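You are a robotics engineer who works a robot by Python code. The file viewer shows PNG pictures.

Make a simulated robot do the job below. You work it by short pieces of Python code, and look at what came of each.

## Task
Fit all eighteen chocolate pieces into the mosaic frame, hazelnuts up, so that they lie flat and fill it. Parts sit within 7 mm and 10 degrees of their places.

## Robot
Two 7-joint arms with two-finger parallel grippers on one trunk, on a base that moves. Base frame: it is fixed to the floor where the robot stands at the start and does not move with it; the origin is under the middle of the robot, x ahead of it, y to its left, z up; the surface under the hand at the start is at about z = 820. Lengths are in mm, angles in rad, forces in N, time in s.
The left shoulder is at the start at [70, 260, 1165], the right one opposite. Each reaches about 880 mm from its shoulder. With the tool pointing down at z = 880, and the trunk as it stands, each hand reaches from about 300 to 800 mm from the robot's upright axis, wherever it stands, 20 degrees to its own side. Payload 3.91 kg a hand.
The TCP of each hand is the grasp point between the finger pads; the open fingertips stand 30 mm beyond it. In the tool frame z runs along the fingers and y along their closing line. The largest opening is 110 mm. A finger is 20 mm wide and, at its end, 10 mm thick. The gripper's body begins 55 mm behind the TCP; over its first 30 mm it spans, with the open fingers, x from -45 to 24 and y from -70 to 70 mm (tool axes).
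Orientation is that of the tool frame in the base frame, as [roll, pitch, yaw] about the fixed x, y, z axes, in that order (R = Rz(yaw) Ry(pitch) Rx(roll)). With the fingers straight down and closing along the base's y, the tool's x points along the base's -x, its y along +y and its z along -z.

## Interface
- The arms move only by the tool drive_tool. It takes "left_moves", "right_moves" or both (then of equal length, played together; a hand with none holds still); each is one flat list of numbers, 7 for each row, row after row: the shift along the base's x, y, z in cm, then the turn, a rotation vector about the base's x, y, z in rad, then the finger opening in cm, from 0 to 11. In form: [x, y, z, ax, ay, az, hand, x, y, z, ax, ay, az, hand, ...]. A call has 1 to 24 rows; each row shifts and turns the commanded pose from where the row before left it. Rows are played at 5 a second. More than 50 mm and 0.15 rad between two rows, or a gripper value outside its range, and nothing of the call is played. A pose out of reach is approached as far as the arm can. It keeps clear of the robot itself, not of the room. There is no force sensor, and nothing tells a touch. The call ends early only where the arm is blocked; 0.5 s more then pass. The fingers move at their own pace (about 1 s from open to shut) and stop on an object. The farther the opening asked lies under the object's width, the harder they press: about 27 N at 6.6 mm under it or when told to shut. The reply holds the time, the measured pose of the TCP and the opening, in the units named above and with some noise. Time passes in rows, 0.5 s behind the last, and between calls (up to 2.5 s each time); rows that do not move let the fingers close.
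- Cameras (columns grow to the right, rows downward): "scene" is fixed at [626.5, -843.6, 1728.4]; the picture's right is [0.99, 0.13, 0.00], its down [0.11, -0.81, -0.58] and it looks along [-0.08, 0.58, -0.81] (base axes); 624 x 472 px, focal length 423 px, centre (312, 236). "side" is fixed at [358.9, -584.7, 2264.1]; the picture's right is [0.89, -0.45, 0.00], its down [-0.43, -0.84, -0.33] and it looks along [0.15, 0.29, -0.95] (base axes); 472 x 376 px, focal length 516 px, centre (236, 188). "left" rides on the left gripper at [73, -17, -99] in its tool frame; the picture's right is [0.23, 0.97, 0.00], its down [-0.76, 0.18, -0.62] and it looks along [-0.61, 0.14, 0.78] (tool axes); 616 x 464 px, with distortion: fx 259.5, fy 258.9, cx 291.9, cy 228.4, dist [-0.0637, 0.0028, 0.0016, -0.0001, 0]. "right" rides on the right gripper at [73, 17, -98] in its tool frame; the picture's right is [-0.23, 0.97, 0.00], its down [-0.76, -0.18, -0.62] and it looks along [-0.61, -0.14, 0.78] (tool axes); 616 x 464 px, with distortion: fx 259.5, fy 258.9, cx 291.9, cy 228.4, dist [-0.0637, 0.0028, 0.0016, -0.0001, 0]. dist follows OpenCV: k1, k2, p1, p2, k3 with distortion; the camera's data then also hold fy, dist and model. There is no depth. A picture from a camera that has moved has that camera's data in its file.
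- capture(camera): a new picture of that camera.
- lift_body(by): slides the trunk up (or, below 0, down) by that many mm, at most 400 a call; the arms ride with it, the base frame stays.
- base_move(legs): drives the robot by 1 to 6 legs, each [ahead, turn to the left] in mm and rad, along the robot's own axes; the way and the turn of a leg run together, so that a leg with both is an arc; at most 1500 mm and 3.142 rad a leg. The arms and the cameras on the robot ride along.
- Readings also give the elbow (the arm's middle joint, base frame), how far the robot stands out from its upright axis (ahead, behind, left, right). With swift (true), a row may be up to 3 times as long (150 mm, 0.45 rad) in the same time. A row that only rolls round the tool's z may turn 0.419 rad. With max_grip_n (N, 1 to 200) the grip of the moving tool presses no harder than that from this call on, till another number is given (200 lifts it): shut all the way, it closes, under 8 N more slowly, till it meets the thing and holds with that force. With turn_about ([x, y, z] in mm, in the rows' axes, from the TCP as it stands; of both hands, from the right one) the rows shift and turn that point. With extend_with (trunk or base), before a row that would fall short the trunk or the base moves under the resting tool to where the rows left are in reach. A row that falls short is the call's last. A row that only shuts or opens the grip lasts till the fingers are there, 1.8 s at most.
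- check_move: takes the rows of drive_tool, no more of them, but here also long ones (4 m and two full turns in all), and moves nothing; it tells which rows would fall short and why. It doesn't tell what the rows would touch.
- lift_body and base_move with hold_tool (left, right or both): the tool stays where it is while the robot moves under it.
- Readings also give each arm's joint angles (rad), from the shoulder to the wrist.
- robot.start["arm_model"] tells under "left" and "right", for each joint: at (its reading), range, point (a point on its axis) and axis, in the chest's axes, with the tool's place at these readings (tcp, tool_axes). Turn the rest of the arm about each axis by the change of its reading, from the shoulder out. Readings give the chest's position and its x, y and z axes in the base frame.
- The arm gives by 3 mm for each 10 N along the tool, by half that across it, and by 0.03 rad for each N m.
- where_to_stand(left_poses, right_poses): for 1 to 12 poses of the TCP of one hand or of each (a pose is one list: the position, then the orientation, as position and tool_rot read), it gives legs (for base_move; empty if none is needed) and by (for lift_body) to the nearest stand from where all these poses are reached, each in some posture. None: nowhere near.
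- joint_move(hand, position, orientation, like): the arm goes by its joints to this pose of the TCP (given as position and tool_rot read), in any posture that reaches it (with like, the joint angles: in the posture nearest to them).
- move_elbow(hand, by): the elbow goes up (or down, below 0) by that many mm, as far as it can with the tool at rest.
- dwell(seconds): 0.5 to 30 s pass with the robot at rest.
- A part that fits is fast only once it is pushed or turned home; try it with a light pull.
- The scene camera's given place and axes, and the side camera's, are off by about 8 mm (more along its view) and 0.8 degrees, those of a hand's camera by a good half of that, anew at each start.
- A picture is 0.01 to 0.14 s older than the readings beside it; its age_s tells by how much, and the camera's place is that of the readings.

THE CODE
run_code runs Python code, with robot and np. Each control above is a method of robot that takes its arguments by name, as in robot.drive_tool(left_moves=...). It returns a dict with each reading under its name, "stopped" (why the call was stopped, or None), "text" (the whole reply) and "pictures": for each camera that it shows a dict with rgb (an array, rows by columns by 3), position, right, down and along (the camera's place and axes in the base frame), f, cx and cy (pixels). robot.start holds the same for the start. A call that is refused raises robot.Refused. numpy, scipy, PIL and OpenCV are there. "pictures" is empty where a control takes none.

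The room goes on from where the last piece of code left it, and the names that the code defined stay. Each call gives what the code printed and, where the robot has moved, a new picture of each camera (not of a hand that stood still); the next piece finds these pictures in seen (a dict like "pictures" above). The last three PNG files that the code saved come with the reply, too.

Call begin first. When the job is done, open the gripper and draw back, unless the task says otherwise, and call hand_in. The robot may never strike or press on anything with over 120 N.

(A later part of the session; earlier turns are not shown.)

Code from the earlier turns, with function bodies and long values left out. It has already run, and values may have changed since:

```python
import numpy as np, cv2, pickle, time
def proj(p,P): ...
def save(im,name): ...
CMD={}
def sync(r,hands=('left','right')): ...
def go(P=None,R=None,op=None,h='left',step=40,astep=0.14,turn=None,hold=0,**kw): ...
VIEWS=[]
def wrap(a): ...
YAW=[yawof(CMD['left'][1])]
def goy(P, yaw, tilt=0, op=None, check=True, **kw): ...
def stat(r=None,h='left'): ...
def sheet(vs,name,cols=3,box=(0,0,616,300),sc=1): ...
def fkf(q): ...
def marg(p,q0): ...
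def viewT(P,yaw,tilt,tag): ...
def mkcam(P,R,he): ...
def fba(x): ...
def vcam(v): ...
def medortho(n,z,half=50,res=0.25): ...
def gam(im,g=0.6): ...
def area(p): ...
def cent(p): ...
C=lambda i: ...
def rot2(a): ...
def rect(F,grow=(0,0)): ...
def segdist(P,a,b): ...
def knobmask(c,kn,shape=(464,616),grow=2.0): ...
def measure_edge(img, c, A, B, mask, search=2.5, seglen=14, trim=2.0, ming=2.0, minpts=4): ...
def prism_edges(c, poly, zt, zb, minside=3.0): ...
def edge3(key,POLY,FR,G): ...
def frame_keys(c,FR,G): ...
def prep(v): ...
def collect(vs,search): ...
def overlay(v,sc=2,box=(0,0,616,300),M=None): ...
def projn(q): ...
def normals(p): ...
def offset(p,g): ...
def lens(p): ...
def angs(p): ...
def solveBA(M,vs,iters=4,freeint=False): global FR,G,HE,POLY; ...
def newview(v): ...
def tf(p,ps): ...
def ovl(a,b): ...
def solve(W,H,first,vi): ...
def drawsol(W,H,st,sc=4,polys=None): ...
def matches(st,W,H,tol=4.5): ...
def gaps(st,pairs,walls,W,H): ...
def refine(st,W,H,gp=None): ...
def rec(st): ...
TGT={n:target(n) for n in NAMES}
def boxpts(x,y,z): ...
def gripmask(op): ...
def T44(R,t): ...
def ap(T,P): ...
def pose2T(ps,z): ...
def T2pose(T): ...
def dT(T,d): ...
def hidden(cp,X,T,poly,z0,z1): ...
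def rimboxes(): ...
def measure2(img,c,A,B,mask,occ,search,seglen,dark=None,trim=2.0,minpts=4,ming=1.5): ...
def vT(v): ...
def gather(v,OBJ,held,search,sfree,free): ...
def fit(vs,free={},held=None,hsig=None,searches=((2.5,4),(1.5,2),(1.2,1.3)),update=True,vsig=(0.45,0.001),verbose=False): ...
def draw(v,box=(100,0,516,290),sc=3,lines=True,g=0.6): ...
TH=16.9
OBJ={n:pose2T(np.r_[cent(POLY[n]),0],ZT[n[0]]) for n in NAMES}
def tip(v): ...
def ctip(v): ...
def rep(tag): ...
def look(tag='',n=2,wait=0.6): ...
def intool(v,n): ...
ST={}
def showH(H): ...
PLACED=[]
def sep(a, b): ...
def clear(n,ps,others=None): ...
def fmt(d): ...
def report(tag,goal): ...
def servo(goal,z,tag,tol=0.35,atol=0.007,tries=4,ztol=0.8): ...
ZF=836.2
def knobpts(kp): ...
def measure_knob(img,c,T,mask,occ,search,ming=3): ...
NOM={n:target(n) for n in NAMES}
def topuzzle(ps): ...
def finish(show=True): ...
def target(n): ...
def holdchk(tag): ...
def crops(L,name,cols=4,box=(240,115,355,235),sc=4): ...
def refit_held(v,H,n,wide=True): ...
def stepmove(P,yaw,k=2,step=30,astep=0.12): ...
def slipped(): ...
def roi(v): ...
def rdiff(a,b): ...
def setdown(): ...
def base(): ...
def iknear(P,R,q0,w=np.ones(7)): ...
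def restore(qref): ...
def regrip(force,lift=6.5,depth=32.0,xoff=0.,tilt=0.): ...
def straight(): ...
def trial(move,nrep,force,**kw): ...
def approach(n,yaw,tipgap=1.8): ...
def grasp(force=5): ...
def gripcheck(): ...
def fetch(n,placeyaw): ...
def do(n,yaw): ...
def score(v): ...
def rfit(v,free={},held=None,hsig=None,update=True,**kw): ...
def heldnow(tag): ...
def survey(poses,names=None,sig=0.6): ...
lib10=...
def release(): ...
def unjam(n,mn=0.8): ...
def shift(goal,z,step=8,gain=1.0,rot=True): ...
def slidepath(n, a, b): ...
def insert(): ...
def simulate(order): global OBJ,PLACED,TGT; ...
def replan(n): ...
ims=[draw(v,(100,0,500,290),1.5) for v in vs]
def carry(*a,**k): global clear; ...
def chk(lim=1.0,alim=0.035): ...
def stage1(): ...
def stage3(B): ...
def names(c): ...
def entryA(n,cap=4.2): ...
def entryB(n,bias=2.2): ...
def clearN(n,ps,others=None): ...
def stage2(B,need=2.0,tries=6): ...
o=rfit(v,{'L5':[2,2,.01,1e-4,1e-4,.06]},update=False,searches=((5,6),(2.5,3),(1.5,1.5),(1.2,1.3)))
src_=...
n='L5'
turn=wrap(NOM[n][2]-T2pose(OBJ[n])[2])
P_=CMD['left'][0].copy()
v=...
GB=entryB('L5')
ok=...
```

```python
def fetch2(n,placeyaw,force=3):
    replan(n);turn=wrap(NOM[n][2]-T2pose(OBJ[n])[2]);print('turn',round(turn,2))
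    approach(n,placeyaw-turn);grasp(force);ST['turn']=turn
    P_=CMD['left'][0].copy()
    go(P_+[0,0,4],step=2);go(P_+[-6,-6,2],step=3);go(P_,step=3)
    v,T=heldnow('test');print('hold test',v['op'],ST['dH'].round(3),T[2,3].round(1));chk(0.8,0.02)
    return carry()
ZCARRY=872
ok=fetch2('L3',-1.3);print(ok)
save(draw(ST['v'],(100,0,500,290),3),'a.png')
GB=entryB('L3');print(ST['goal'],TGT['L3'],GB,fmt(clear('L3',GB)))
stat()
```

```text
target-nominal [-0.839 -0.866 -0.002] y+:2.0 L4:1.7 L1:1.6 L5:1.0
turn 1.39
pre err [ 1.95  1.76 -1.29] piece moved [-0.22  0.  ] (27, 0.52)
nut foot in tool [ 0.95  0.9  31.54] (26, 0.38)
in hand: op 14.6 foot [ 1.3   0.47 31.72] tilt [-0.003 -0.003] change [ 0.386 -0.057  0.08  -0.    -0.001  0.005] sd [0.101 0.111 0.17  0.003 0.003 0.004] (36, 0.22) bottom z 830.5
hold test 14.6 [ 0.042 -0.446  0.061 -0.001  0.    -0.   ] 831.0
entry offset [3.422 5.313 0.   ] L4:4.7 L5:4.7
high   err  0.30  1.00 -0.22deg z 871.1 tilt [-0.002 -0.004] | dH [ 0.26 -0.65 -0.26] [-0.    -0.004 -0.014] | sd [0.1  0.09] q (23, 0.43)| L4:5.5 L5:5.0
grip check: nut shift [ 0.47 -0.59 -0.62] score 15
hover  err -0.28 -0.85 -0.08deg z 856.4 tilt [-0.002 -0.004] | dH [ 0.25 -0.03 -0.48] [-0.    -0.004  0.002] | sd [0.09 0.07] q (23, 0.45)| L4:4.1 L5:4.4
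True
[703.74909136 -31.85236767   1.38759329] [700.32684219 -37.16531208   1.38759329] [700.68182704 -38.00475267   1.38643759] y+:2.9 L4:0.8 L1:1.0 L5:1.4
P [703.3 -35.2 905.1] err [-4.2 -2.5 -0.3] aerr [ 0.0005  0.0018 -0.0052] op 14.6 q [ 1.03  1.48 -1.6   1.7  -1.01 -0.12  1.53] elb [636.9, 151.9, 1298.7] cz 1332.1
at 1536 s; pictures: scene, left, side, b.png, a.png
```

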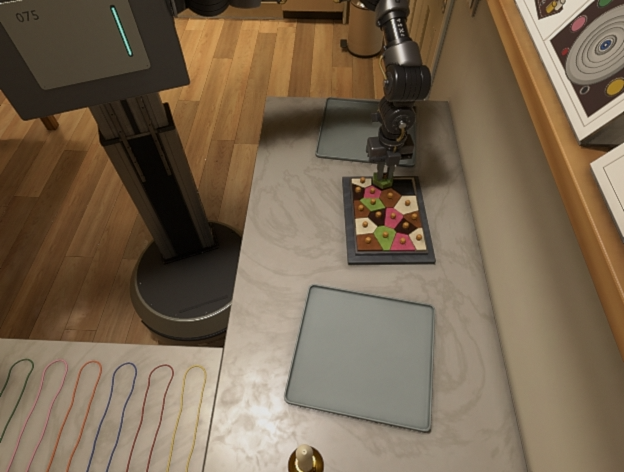

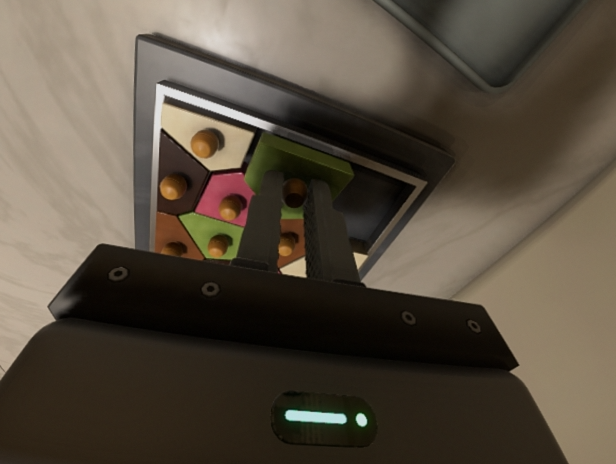

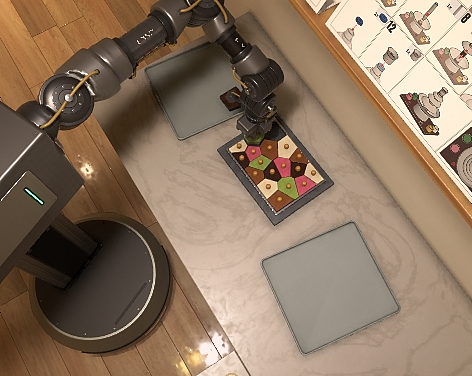

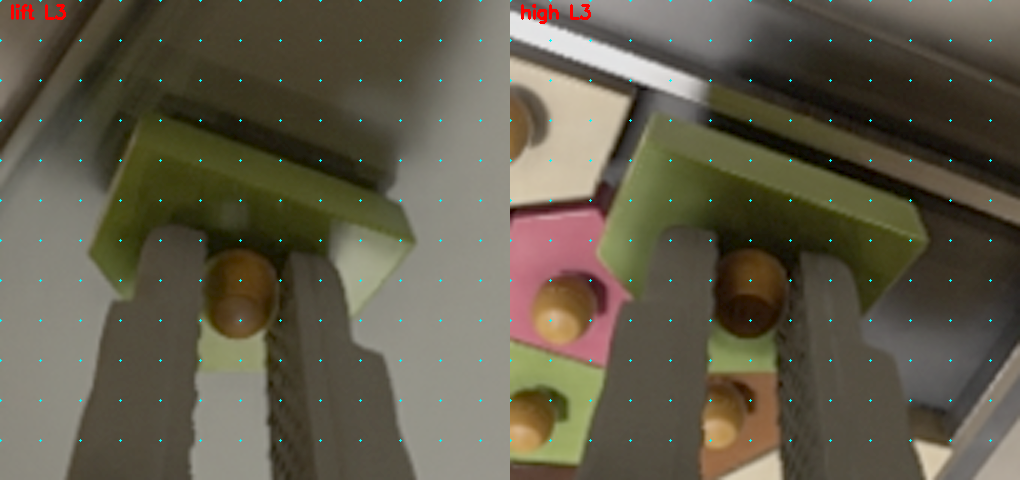

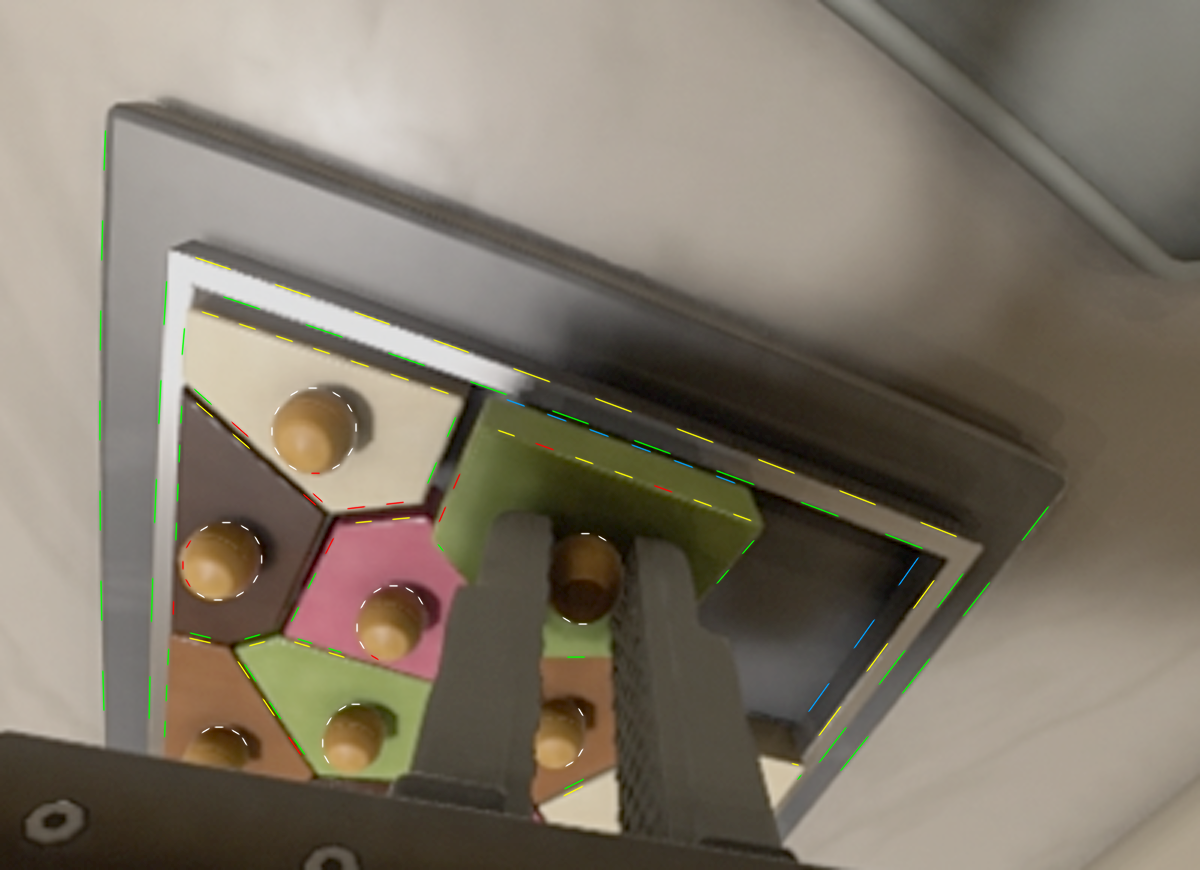

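```python
stage1();GB=entryB('L3')
ok=stage2(GB);print('B',ok)
if ok:
    ok=stage3(GB);print('set',ok)
    if ok: finish()
if not ok: save(draw(ST['v'],(100,0,500,290),3),'a.png')
stat()
```

```text
A      err -0.88  0.79 -0.06deg z 850.4 tilt [-0.002 -0.003] | dH [ 0.12  0.05 -0.34] [ 0.001 -0.004 -0.005] | sd [0.08 0.08] q (22, 0.65)| y+:-3.6 L4:5.8 L5:3.8
B      err  0.74  0.09  0.02deg z 850.0 tilt [-0.002 -0.003] | dH [ 0.27 -0.03 -0.47] [-0.    -0.005 -0.001] | sd [0.08 0.07] q (23, 0.42)| y+:2.9 L4:0.5 L1:1.5 L5:2.1
B True
in     err  0.50  0.04 -0.01deg z 845.2 tilt [-0.002 -0.004] | dH [ 0.28 -0.13 -0.56] [-0.001 -0.005 -0.001] | sd [0.08 0.07] q (24, 0.49)| y+:3.0 L4:0.6 L1:1.3 L5:1.9
in     err  0.19 -0.26 -0.02deg z 839.4 tilt [-0.001 -0.003] | dH [ 0.88 -0.15 -1.07] [-0.002  0.003 -0.004] | sd [0.07 0.06] q (24, 0.47)| y+:3.2 L4:0.5 L1:0.9 L5:1.6
set    err -0.30  0.67 -0.09deg z 837.7 tilt [-0.001 -0.003] | dH [ 0.38  0.16 -0.39] [ 0.001 -0.002 -0.003] | sd [0.07 0.06] q (18, 0.31)| y+:1.3 L4:2.4 L1:2.0 L5:0.8
set    err  0.47  0.61 -0.04deg z 836.7 tilt [-0.002 -0.003] | dH [ 0.54 -0.04 -0.77] [-0.    -0.002 -0.004] | sd [0.07 0.06] q (18, 0.29)| y+:1.5 L4:2.0 L1:2.3 L5:1.5
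set    err -0.17 -0.57 -0.07deg z 836.2 tilt [-0.001 -0.003] | dH [ 0.35  0.17 -0.37] [ 0.001 -0.002 -0.004] | sd [0.07 0.06] q (18, 0.25)| y+:2.6 L4:1.3 L1:1.0 L5:0.9
set    err  0.11  0.52 -0.07deg z 836.5 tilt [-0.002 -0.003] | dH [ 0.4   0.1  -0.51] [ 0.001 -0.003 -0.003] | sd [0.07 0.06] q (18, 0.35)| y+:1.6 L4:2.1 L1:2.1 L5:1.2
set True
lying: dz 0.40 tilt [-0.013 -0.01 ]
L3 moved [0.134 0.208 0.008] off nominal [-0.594 -0.143  0.005] (76, 0.32)
L4 moved [-0.011 -0.159 -0.001] off nominal [ 0.435 -0.749 -0.012] (42, 0.31)
L1 moved [-0.125 -0.096 -0.002] off nominal [ 1.032 -2.145 -0.007] (32, 0.37)
L5 moved [ 0.089 -0.228  0.002] off nominal [-0.235 -0.844  0.006] (84, 0.35)
gaps y+:1.1 L4:2.2 L1:2.6 L5:1.2
P [701.9 -40.2 944.1] err [-2.4 -2.  -0.9] aerr [-0.0008 -0.0008 -0.0052] op 24.6 q [ 1.14  1.52 -1.6   1.77 -1.13 -0.1   1.57] elb [632.3, 163.4, 1312.8] cz 1333.1
at 1551 s; pictures: scene, left, side, c.png
```

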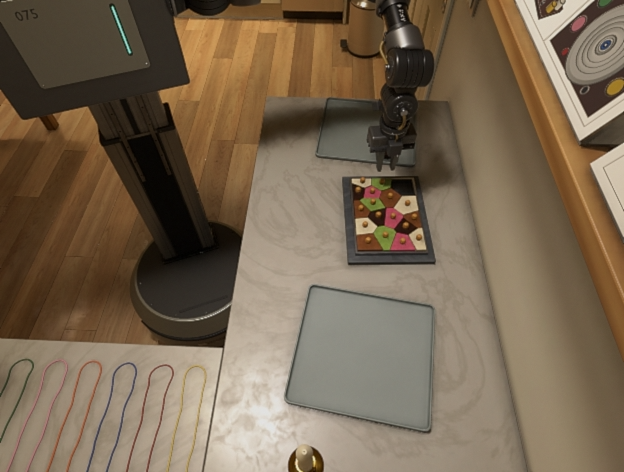

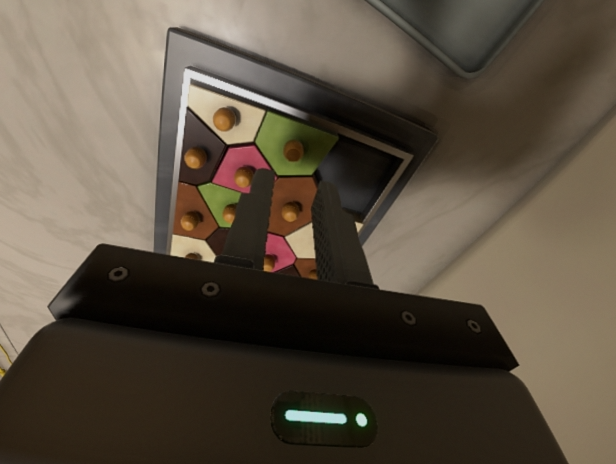

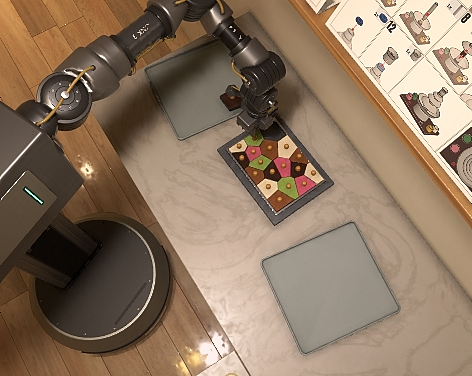

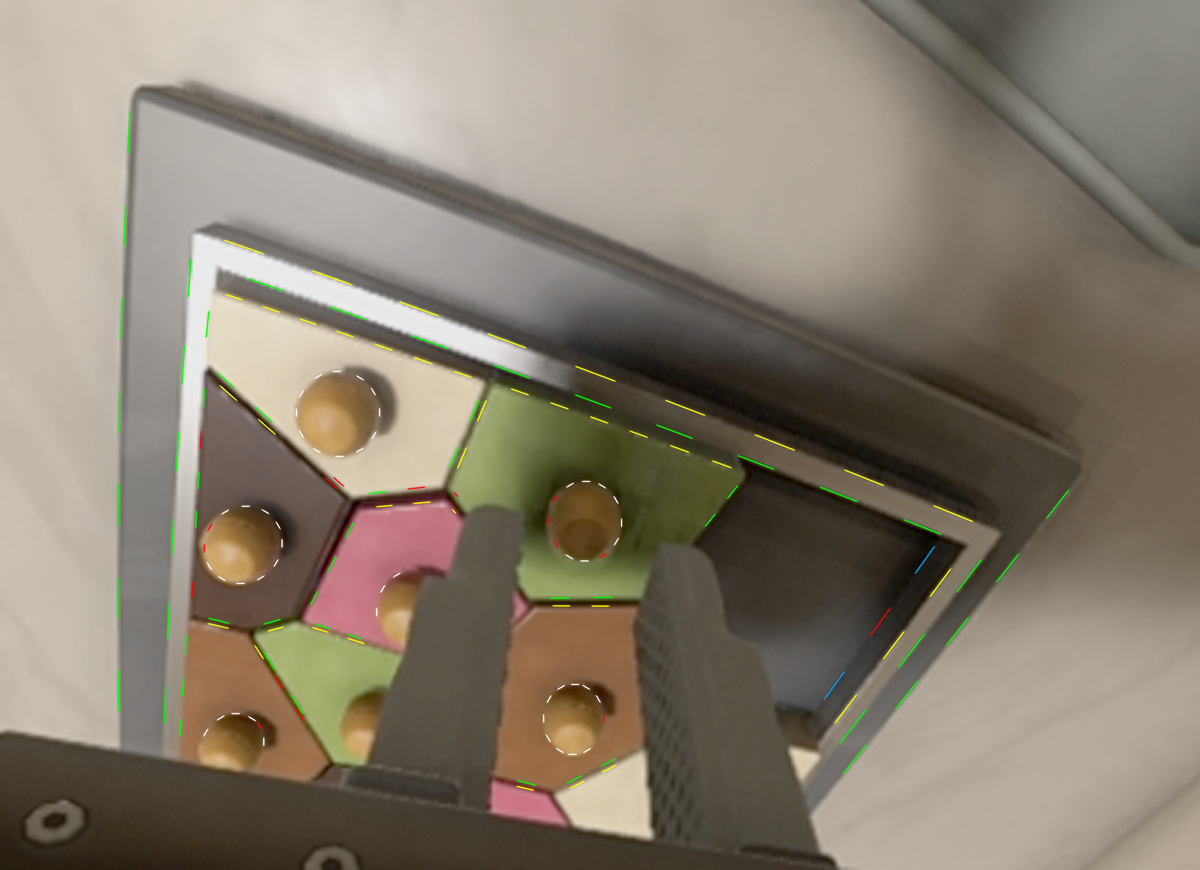

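```python
vs=survey([([745,-60,945],-2.9,0.1),([745,-70,945],-1.2,0.05)],names=['L3','L4','L0','L5','L1'])
ZCARRY=865
ok=fetch2('L8',-1.9,force=4);print(ok)
save(draw(ST['v'],(100,0,500,290),3),'a.png')
GB=entryB('L8');print(ST['goal'],TGT['L8'],GB,fmt(clear('L8',GB)))
stat()
```

```text
L3 moved [-0.067 -0.534 -0.006] off nominal [-0.661 -0.677 -0.001] (56, 0.43) | y+:1.8 L4:2.0 L1:2.0 L5:1.3
L4 moved [ 0.035 -0.168  0.001] off nominal [ 0.469 -0.917 -0.011] (51, 0.5) | R7:1.5 R4:2.1 R2:2.1 L0:1.8 L1:0.8 L3:2.0
L0 moved [-0.193  0.     0.   ] off nominal [ 0.134 -2.272 -0.005] (59, 0.19) | x+:1.3 R2:1.2 R5:1.3 L4:1.8
L5 moved [-0.08  -0.289  0.004] off nominal [-0.314 -1.133  0.01 ] (47, 0.32) | x-:0.6 y+:2.1 L1:3.1 L6:1.2 L3:1.3
L1 moved [ 0.078 -0.058  0.003] off nominal [ 1.111 -2.203 -0.004] (47, 0.24) | R4:1.3 L4:0.8 L6:2.2 L5:3.1 L3:2.0
target-nominal [-0.097 -0.96  -0.005] x+:1.6 y+:2.2 L0:2.8 L4:1.3 L3:2.4
turn -1.56
pre err [ 3.2  -0.26 -1.04] piece moved [-0.09  0.14] (36, 0.6)
nut foot in tool [-0.32  1.97 32.5 ] (35, 0.59)
nut foot in tool [ 0.13  0.57 31.27] (35, 0.49)
in hand: op 14.5 foot [-0.15  0.17 31.6 ] tilt [-0.004  0.002] change [-0.166 -0.302  0.082 -0.001  0.003 -0.005] sd [0.087 0.062 0.149 0.003 0.003 0.003] (54, 0.52) bottom z 829.8
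hold test 14.5 [ 0.004 -0.064  0.189  0.001  0.004  0.   ] 830.2
entry offset [2.724 2.716 0.   ] L0:5.0 L4:5.1 L3:4.9
high   err -0.07 -0.26  0.27deg z 864.0 tilt [-0.    -0.007] | dH [ 0.53 -0.09 -0.69] [ 0.001 -0.     0.009] | sd [0.1  0.09] q (27, 0.18)| L0:4.9 L4:4.8 L3:4.8
grip check: nut shift [ 0.59 -0.09 -0.86] score 25
hover  err -0.83 -0.19 -0.07deg z 856.6 tilt [-0.    -0.009] | dH [ 0.21 -0.09 -0.4 ] [ 0.    -0.001  0.003] | sd [0.09 0.09] q (27, 0.17)| L0:4.9 L4:4.5 L3:4.1
True
[763.2753196  -36.6766827   -1.56015014] [760.55114876 -39.39238201  -1.56015014] [759.67908371 -39.89098364  -1.55893539] x+:2.6 y+:2.6 L0:2.5 L4:0.3 L3:1.5
P [762.  -38.1 904.8] err [-4.6 -1.6 -0.8] aerr [-0.0013 -0.0027 -0.0021] op 14.5 q [ 1.01  1.4  -1.53  1.42 -1.05 -0.02  0.74] elb [643.0, 127.8, 1288.3] cz 1338.3
at 1582 s; pictures: scene, left, side, b.png, a.png
```

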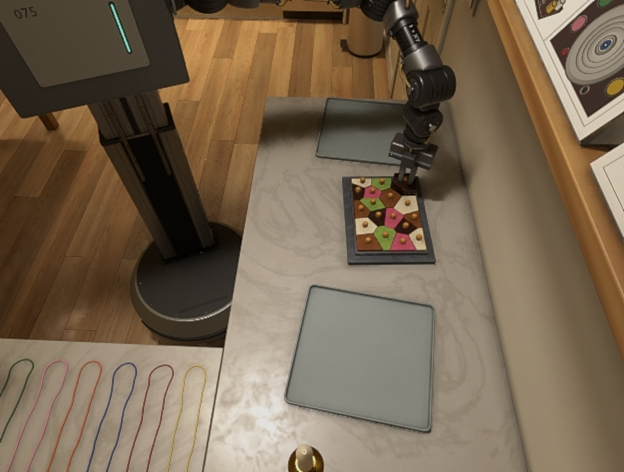

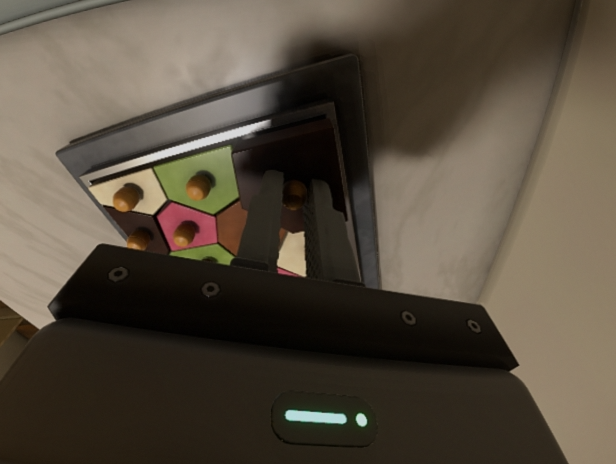

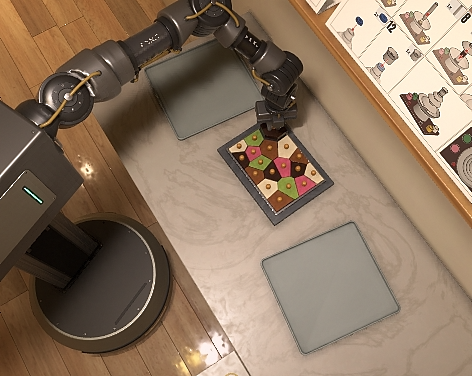

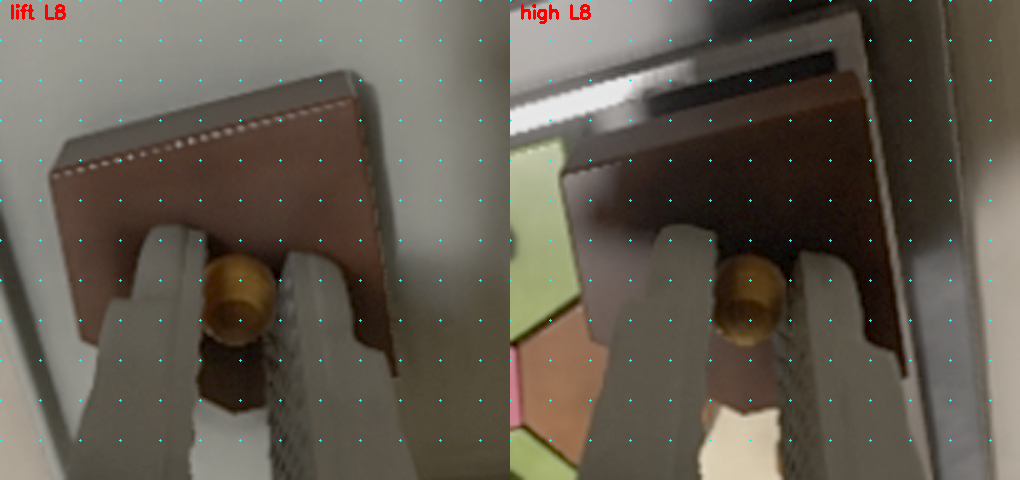

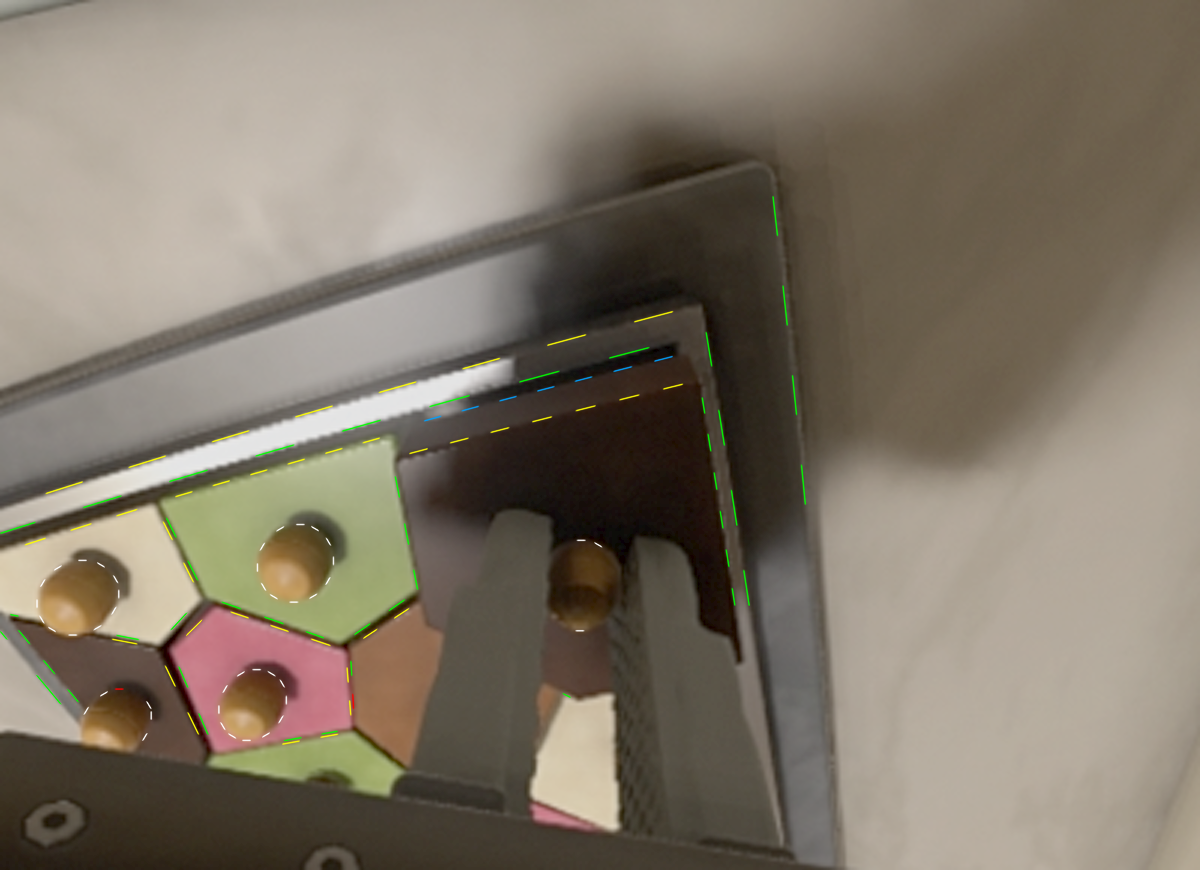

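```python
stage1();GB=entryB('L8')
ok=stage2(GB,need=2.0,tries=8);print('B',ok)
if ok:
    ok=stage3(GB);print('set',ok)
    if ok: finish()
if not ok: save(draw(ST['v'],(100,0,500,290),3),'a.png')
stat()
```

```text
A      err  0.26 -0.04  0.01deg z 851.1 tilt [-0.    -0.008] | dH [-0.04  0.15  0.39] [-0.001 -0.001  0.004] | sd [0.09 0.09] q (26, 0.13)| x+:-1.7 y+:-0.0 L0:4.9 L4:5.2 L3:5.2
B      err  0.98  0.27 -0.15deg z 849.3 tilt [ 0.    -0.008] | dH [ 0.15 -0.11 -0.29] [-0.    -0.     0.004] | sd [0.08 0.08] q (27, 0.16)| x+:1.5 y+:2.4 L0:2.6 L4:1.2 L3:2.5
B      err  0.41 -0.69 -0.10deg z 849.9 tilt [-0.001 -0.009] | dH [ 0.22 -0.11 -0.37] [-0.    -0.     0.005] | sd [0.08 0.08] q (27, 0.17)| x+:2.2 y+:3.3 L0:1.7 L4:0.1 L3:2.0
B True
in     err  0.05 -0.68 -0.07deg z 844.7 tilt [-0.001 -0.009] | dH [ 0.32 -0.08 -0.59] [0.    0.    0.004] | sd [0.08 0.07] q (27, 0.2)| x+:2.6 y+:3.2 L0:1.8 L4:-0.2 L3:1.6
in     err  0.68  0.10 -0.15deg z 839.2 tilt [-0.001 -0.008] | dH [ 0.32  0.01 -0.  ] [0.    0.001 0.002] | sd [0.07 0.07] q (26, 0.34)| x+:1.8 y+:2.5 L0:2.4 L4:0.9 L3:2.2
set    err -0.03 -0.51 -0.10deg z 837.6 tilt [-0.    -0.007] | dH [0.2  0.07 0.14] [-0.     0.     0.003] | sd [0.07 0.07] q (24, 0.21)| x+:1.7 y+:2.7 L0:2.3 L4:0.9 L3:2.4
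set    err  0.07  0.57 -0.07deg z 837.1 tilt [-0.001 -0.008] | dH [-0.1   0.19  0.32] [-0.001 -0.001  0.003] | sd [0.07 0.07] q (20, 0.24)| x+:1.4 y+:1.6 L0:3.3 L4:1.8 L3:2.4
set    err  0.06  0.48 -0.08deg z 837.1 tilt [-0.001 -0.008] | dH [-0.11  0.2   0.29] [-0.001 -0.001  0.003] | sd [0.07 0.07] q (20, 0.21)| x+:1.4 y+:1.7 L0:3.3 L4:1.7 L3:2.4
set True
lying: dz 0.17 tilt [-0.018  0.   ]
L8 moved [-0.597 -0.263 -0.007] off nominal [-0.633 -0.741 -0.013] (80, 0.28)
L0 moved [ 0.067  0.01  -0.001] off nominal [ 0.201 -2.262 -0.006] (17, 0.25)
L4 moved [-0.294  0.003  0.   ] off nominal [ 0.175 -0.914 -0.01 ] (15, 0.46)
L3 moved [ 0.004 -0.013 -0.001] off nominal [-0.657 -0.69  -0.002] (80, 0.28)
gaps x+:1.9 y+:1.7 L0:3.0 L4:1.3 L3:1.7
P [760.7 -37.8 945. ] err [-2.3  0.6  0. ] aerr [-0.0008  0.0047 -0.002 ] op 24.8 q [ 1.06  1.45 -1.46  1.48 -1.18 -0.02  0.76] elb [640.9, 139.5, 1305.0] cz 1338.3
at 1597 s; pictures: scene, left, side, c.png
```

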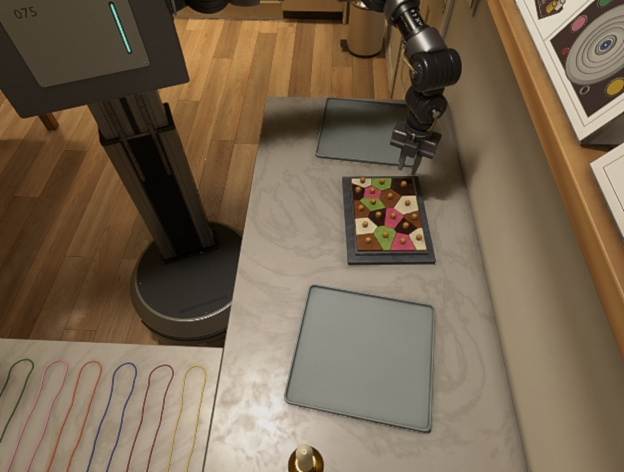

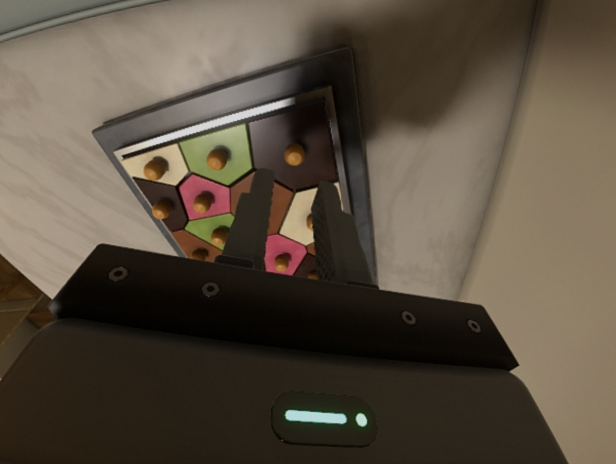

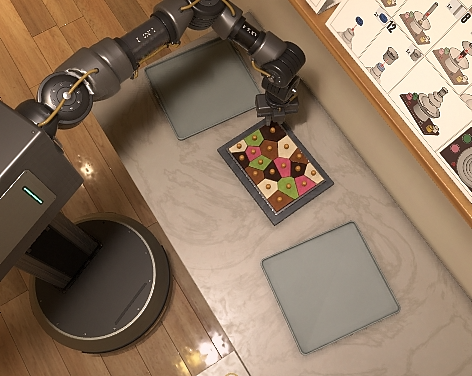

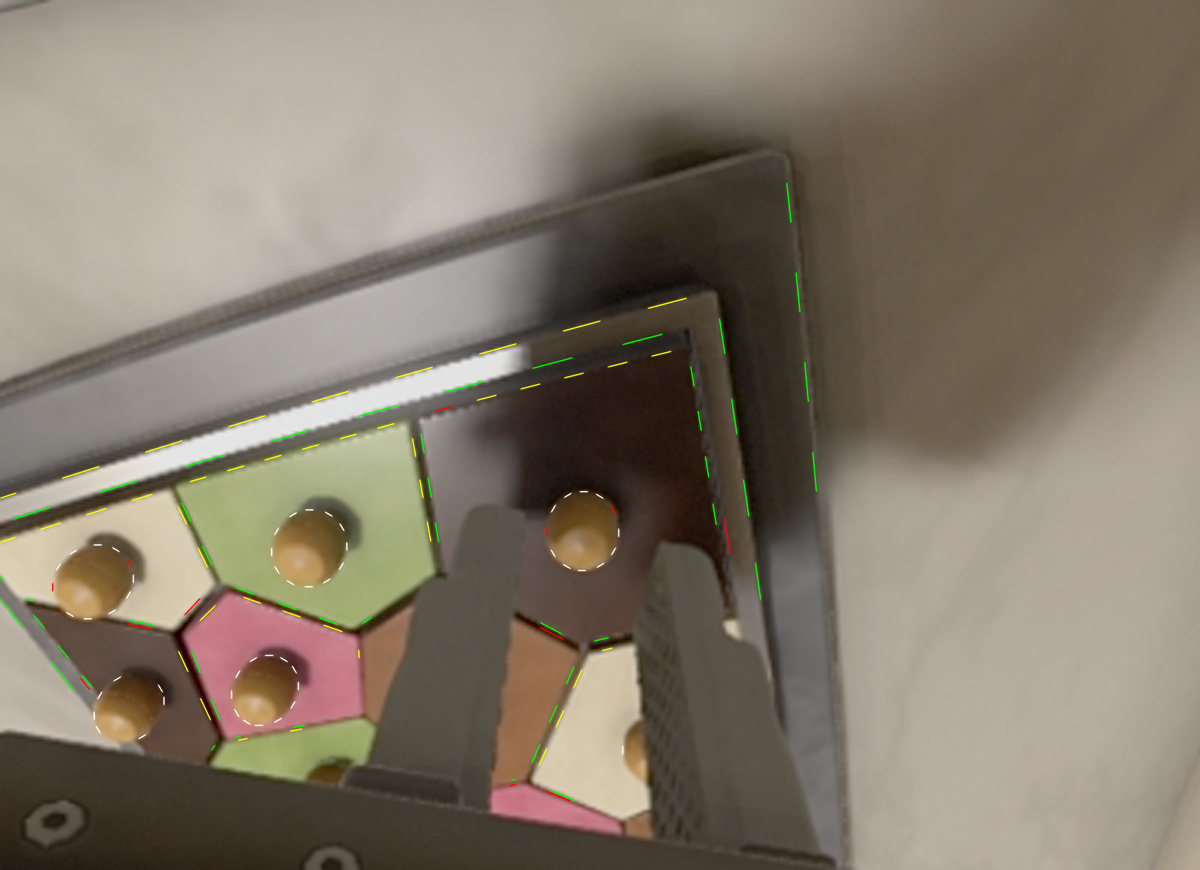

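```python
vs=survey([([720,-70,955],-2.9,0.2),([715,-70,960],-4.4,0.2),([715,-150,955],-4.4,0.15),([715,-165,955],-2.9,0.2),([725,-200,955],-1.5,0.15),([730,-150,955],-0.4,0.15),([725,-70,955],-0.4,0.15),([715,-130,990],-1.5,0.3)])
o=fit(vs,{m:[.6,.6,2,.04,.04,.015] for m in PLACED},update=False,searches=((1.8,2),(1.5,1.5),(1.2,1.3)))
print(len(PLACED),len(set(PLACED)))
for m in PLACED:
    T_=o['O'][m];d_=T2pose(T_)-NOM[m]
    print(m,'off %.1f mm %.1f deg | dz %.2f tilt %.2f deg'%(np.linalg.norm(d_[:2]),np.degrees(wrap(d_[2])),T_[2,3]-ZF,np.degrees(np.arccos(min(1,T_[2,2])))),o['q'].get(m))
ims=[cv2.resize(np.asarray(v['rgb'])[0:290,90:510],None,fx=1.4,fy=1.4,interpolation=cv2.INTER_CUBIC) for v in vs]
save(np.vstack([np.hstack(ims[0:2]),np.hstack(ims[2:4])]),'a.png')
save(np.vstack([np.hstack(ims[4:6]),np.hstack(ims[6:8])]),'b.png')
stat()
```

```text
!! None err 6.313477647065376 0.007501768973747483
clock: 1610.6
left_position: [719.1, -201.2, 956.9]
left_tool_rot: [3.139, -0.149, 1.635]
left_opening: 110.2
left_joint angles: [1.506, 0.991, -1.946, 1.339, -1.293, 0.051, 1.497]
left_elbow: [653.6, -37.6, 1312.5]
right_position: [-56.6, -618.9, 1269.3]
right_tool_rot: [-3.137, -0.005, 2.066]
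right_opening: 110.1
right_joint angles: [2.358, 0.752, -2.098, 1.92, -1.44, 0.534, 2.62]
right_elbow: [-284.7, -535.3, 1536.6]
left joints allow a turn about the tool's z of: [4.538, -1.571]
trunk travel left (down, up): [-848.0, 92.0]
robot x, y, heading: [19.6, -41.2, -1.077]
stands out: [564.0, 284.0, 635.0, 578.0]
chest position: [18.8, -40.7, 1340.5]
chest axes: [[0.4763, -0.8793, 0.0001], [0.8793, 0.4763, -0.0002], [0.0002, 0.0002, 1.0]]
Traceback (most recent call last):
  File "code98", line 1, in <module>
    vs=survey([([720,-70,955],-2.9,0.2),([715,-70,960],-4.4,0.2),([715,-150,955],-4.4,0.15),([715,-165,955],-2.9,0.2),([725,-200,955],-1.5,0.15),([730,-150,955],-0.4,0.15),([725,-70,955],-0.4,0.15),([715,-130,990],-1.5,0.3)])
  File "code7", line 15, in goy
    try: r=go(P,R,op,turn=turn,**kw)
           ~~^^^^^^^^^^^^^^^^^^^^^^^
RuntimeError: move fell short
at 1611 s; pictures: scene, left, side
```

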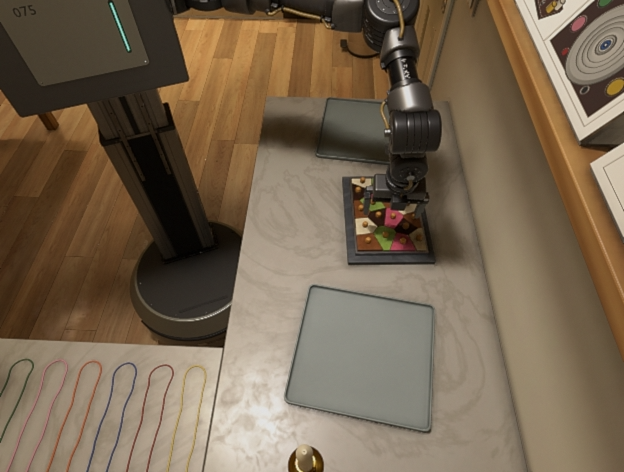

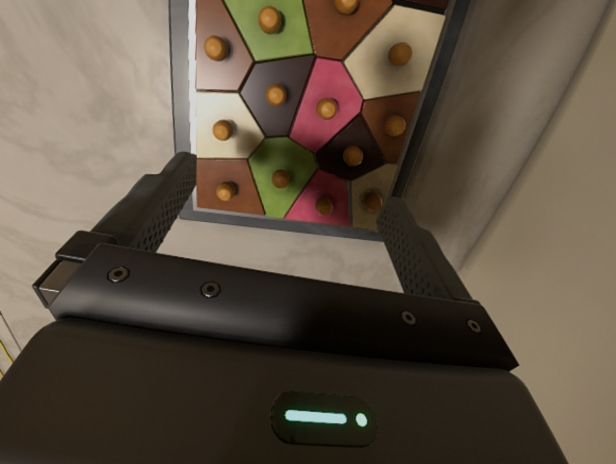

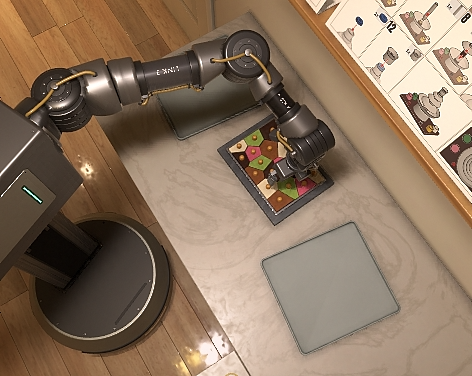

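```python
vs=[w_ for w_ in VIEWS[-4:] if w_['tag']=='survey'];print(len(vs))
print(YAW,CMD['left'][0])
sync(robot.dwell(seconds=0.5));YAW[0]=-1.5
v=look('survey',n=3);rfit(v);vs.append(v)
for P_,yw_,tl_ in [([725,-150,958],-0.5,0.15),([720,-70,958],-0.5,0.15),([712,-125,990],-1.5,0.25)]:
    try: goy(P_,yw_,tl_,op=110,hold=2)
    except RuntimeError as e_: print('move:',e_);break
    v=look('survey',n=3);rfit(v);vs.append(v)
o=fit(vs,{m:[.6,.6,2,.04,.04,.015] for m in PLACED},update=False,searches=((1.8,2),(1.5,1.5),(1.2,1.3)))
print(len(vs),len(PLACED),len(set(PLACED)))
for m in PLACED:
    T_=o['O'][m];d_=T2pose(T_)-NOM[m]
    print(m,'off %.1f mm %.1f deg | dz %.2f tilt %.2f deg'%(np.linalg.norm(d_[:2]),np.degrees(wrap(d_[2])),T_[2,3]-ZF,np.degrees(np.arccos(min(1,T_[2,2])))),o['q'].get(m))
ims=[cv2.resize(np.asarray(v['rgb'])[0:290,90:510],None,fx=1.4,fy=1.4,interpolation=cv2.INTER_CUBIC) for v in vs]
while len(ims)<8: ims.append(ims[0]*0)
save(np.vstack([np.hstack(ims[0:2]),np.hstack(ims[2:4])]),'a.png')
save(np.vstack([np.hstack(ims[4:6]),np.hstack(ims[6:8])]),'b.png')
stat()
```

```text
4
[np.float64(-1.5065926535897933)] [ 719.1 -201.2  956.9]
8 18 18
R3 off 1.3 mm -0.1 deg | dz -0.72 tilt 0.88 deg (151, 0.47)
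R0 off 1.1 mm -0.5 deg | dz -0.50 tilt 0.26 deg (198, 0.2)
R8 off 1.2 mm -0.1 deg | dz -1.05 tilt 0.31 deg (199, 0.34)
R1 off 1.8 mm 0.4 deg | dz -0.19 tilt 0.68 deg (137, 0.31)
R7 off 1.3 mm -2.1 deg | dz -0.67 tilt 0.88 deg (163, 0.46)
R4 off 2.0 mm -0.3 deg | dz -0.41 tilt 0.26 deg (193, 0.26)
R2 off 1.8 mm 0.7 deg | dz -0.41 tilt 0.09 deg (193, 0.29)
L7 off 1.8 mm -0.1 deg | dz -0.37 tilt 0.97 deg (124, 0.21)
L2 off 1.2 mm -0.1 deg | dz 0.08 tilt 0.63 deg (123, 0.27)
R6 off 3.4 mm 0.2 deg | dz 0.19 tilt 3.29 deg (157, 0.37)
R5 off 2.3 mm -0.2 deg | dz -0.30 tilt 1.95 deg (179, 0.43)
L0 off 2.3 mm -0.3 deg | dz -0.07 tilt 0.48 deg (219, 0.35)
L4 off 1.5 mm -0.0 deg | dz -0.97 tilt 1.31 deg (189, 0.46)
L1 off 1.9 mm -0.4 deg | dz -0.34 tilt 0.86 deg (149, 0.27)
L6 off 0.3 mm 1.4 deg | dz -0.22 tilt 1.18 deg (113, 0.41)
L5 off 1.1 mm 0.4 deg | dz -0.04 tilt 0.91 deg (128, 0.27)
L3 off 0.9 mm -0.2 deg | dz -0.33 tilt 0.58 deg (161, 0.24)
L8 off 1.1 mm -0.5 deg | dz 0.16 tilt 0.57 deg (183, 0.38)
P [ 713.8 -126.2  989. ] err [ 1.8 -1.2 -1. ] aerr [-0.0022  0.0024  0.005 ] op 110.2 q [ 1.71  1.12 -2.15  1.55 -1.36  0.07  1.56] elb [660.9, 12.1, 1349.5] cz 1339.8
at 1619 s; pictures: scene, left, side, a.png, b.png
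```

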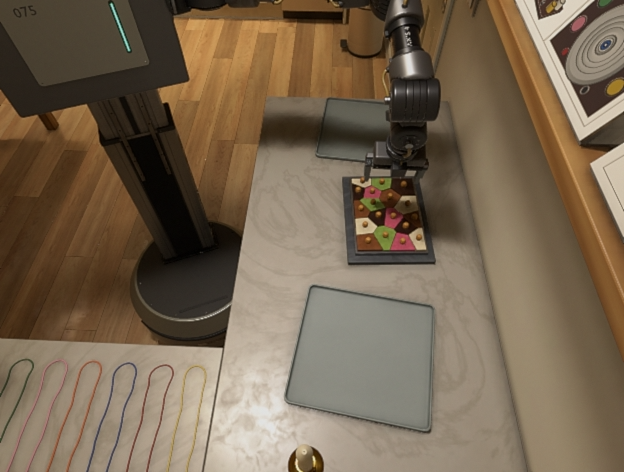

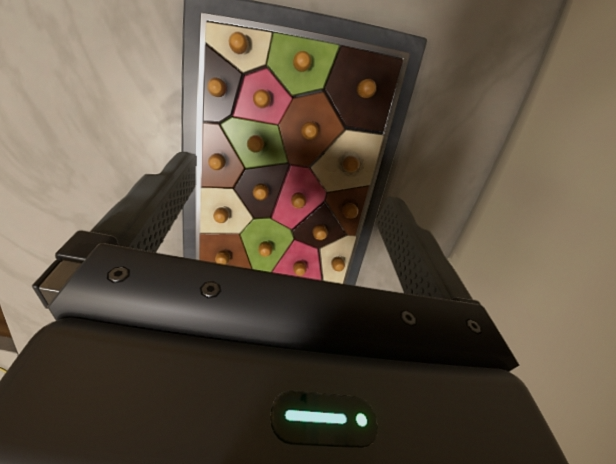

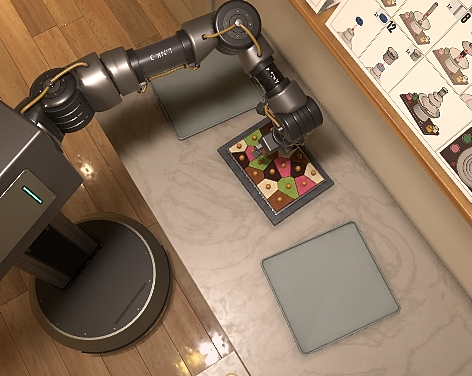

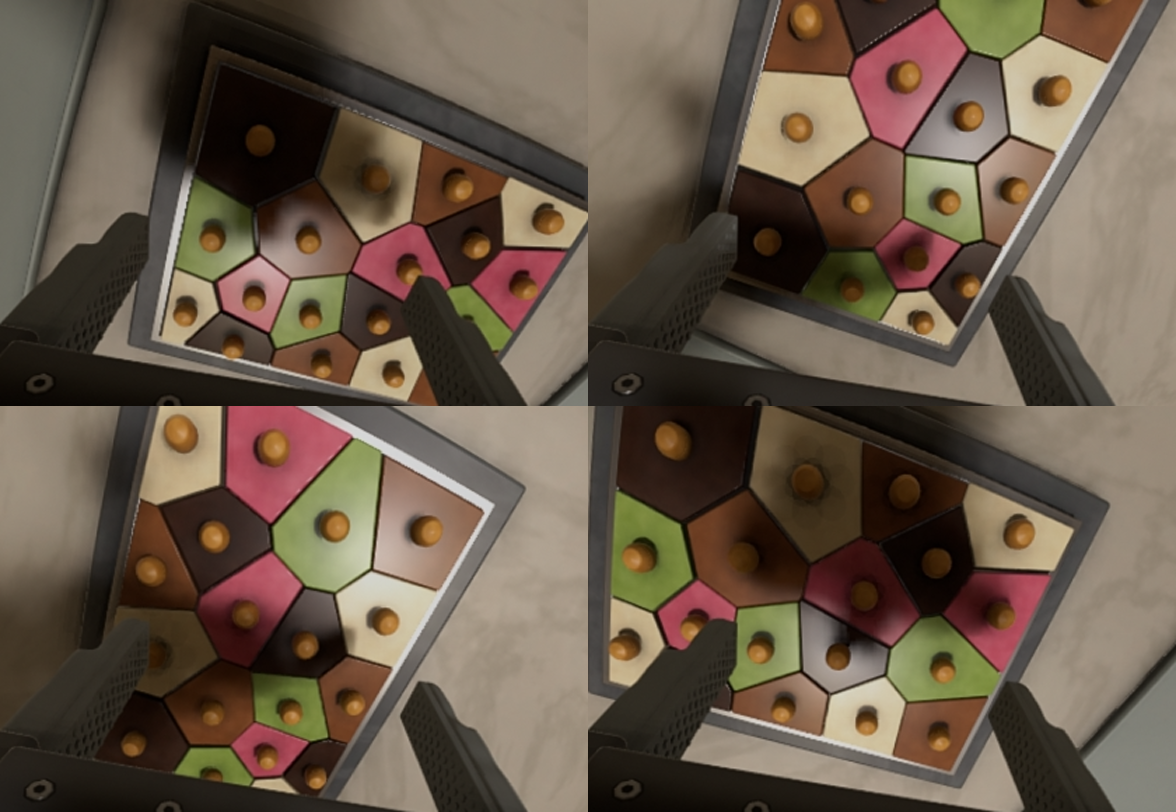

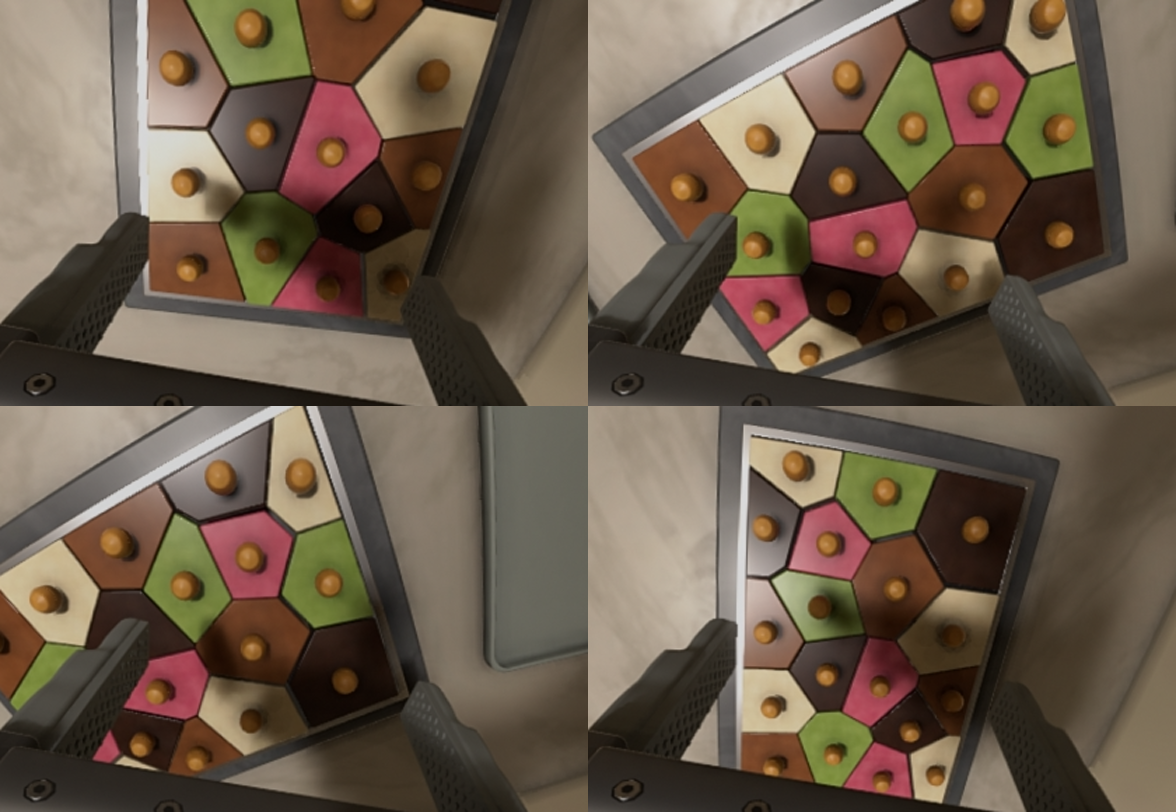

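```python
tiles=[]
for v in vs:
    c=vcam(v);uv=proj(c,np.array([OBJ['R6'][:3,3]+[0,0,TH]]))[0]
    u0,v0=int(uv[0]),int(uv[1])
    if 55<u0<560 and 55<v0<300:
        im=np.asarray(v['f32'] if 'f32' in v else v['rgb']).astype(np.float32)[v0-50:v0+50,u0-50:u0+50]
        im=np.clip(im/ max(im.max(),1e-3),0,1)**0.55*255
        tiles.append(cv2.resize(im.astype(np.uint8),(400,400),interpolation=cv2.INTER_CUBIC))
print(len(tiles))
while len(tiles)<6: tiles.append(tiles[0]*0)
save(np.vstack([np.hstack(tiles[:3]),np.hstack(tiles[3:6])]),'a.png')
# nut centres by colour, triangulated over the views
def nutc(v,m):
    c=vcam(v);X=OBJ[m][:3,3]+[0,0,TH+7];uv=proj(c,np.array([X]))[0]
    return uv
print(vs[0]['M'][0], set(str(m_[1])[:1] for m_ in vs[0]['M']))
```

```text
7
('L0', 3, array([-0.        , -7.09742142, 27.62518935]), array([367.30800794, 127.09893271]), array([1., 0.]), np.float32(21.975573), np.float64(-1.1225987926125525), 6, 1.0) {'3', '1', '2', '0'}
at 1619 s; pictures: a.png
```

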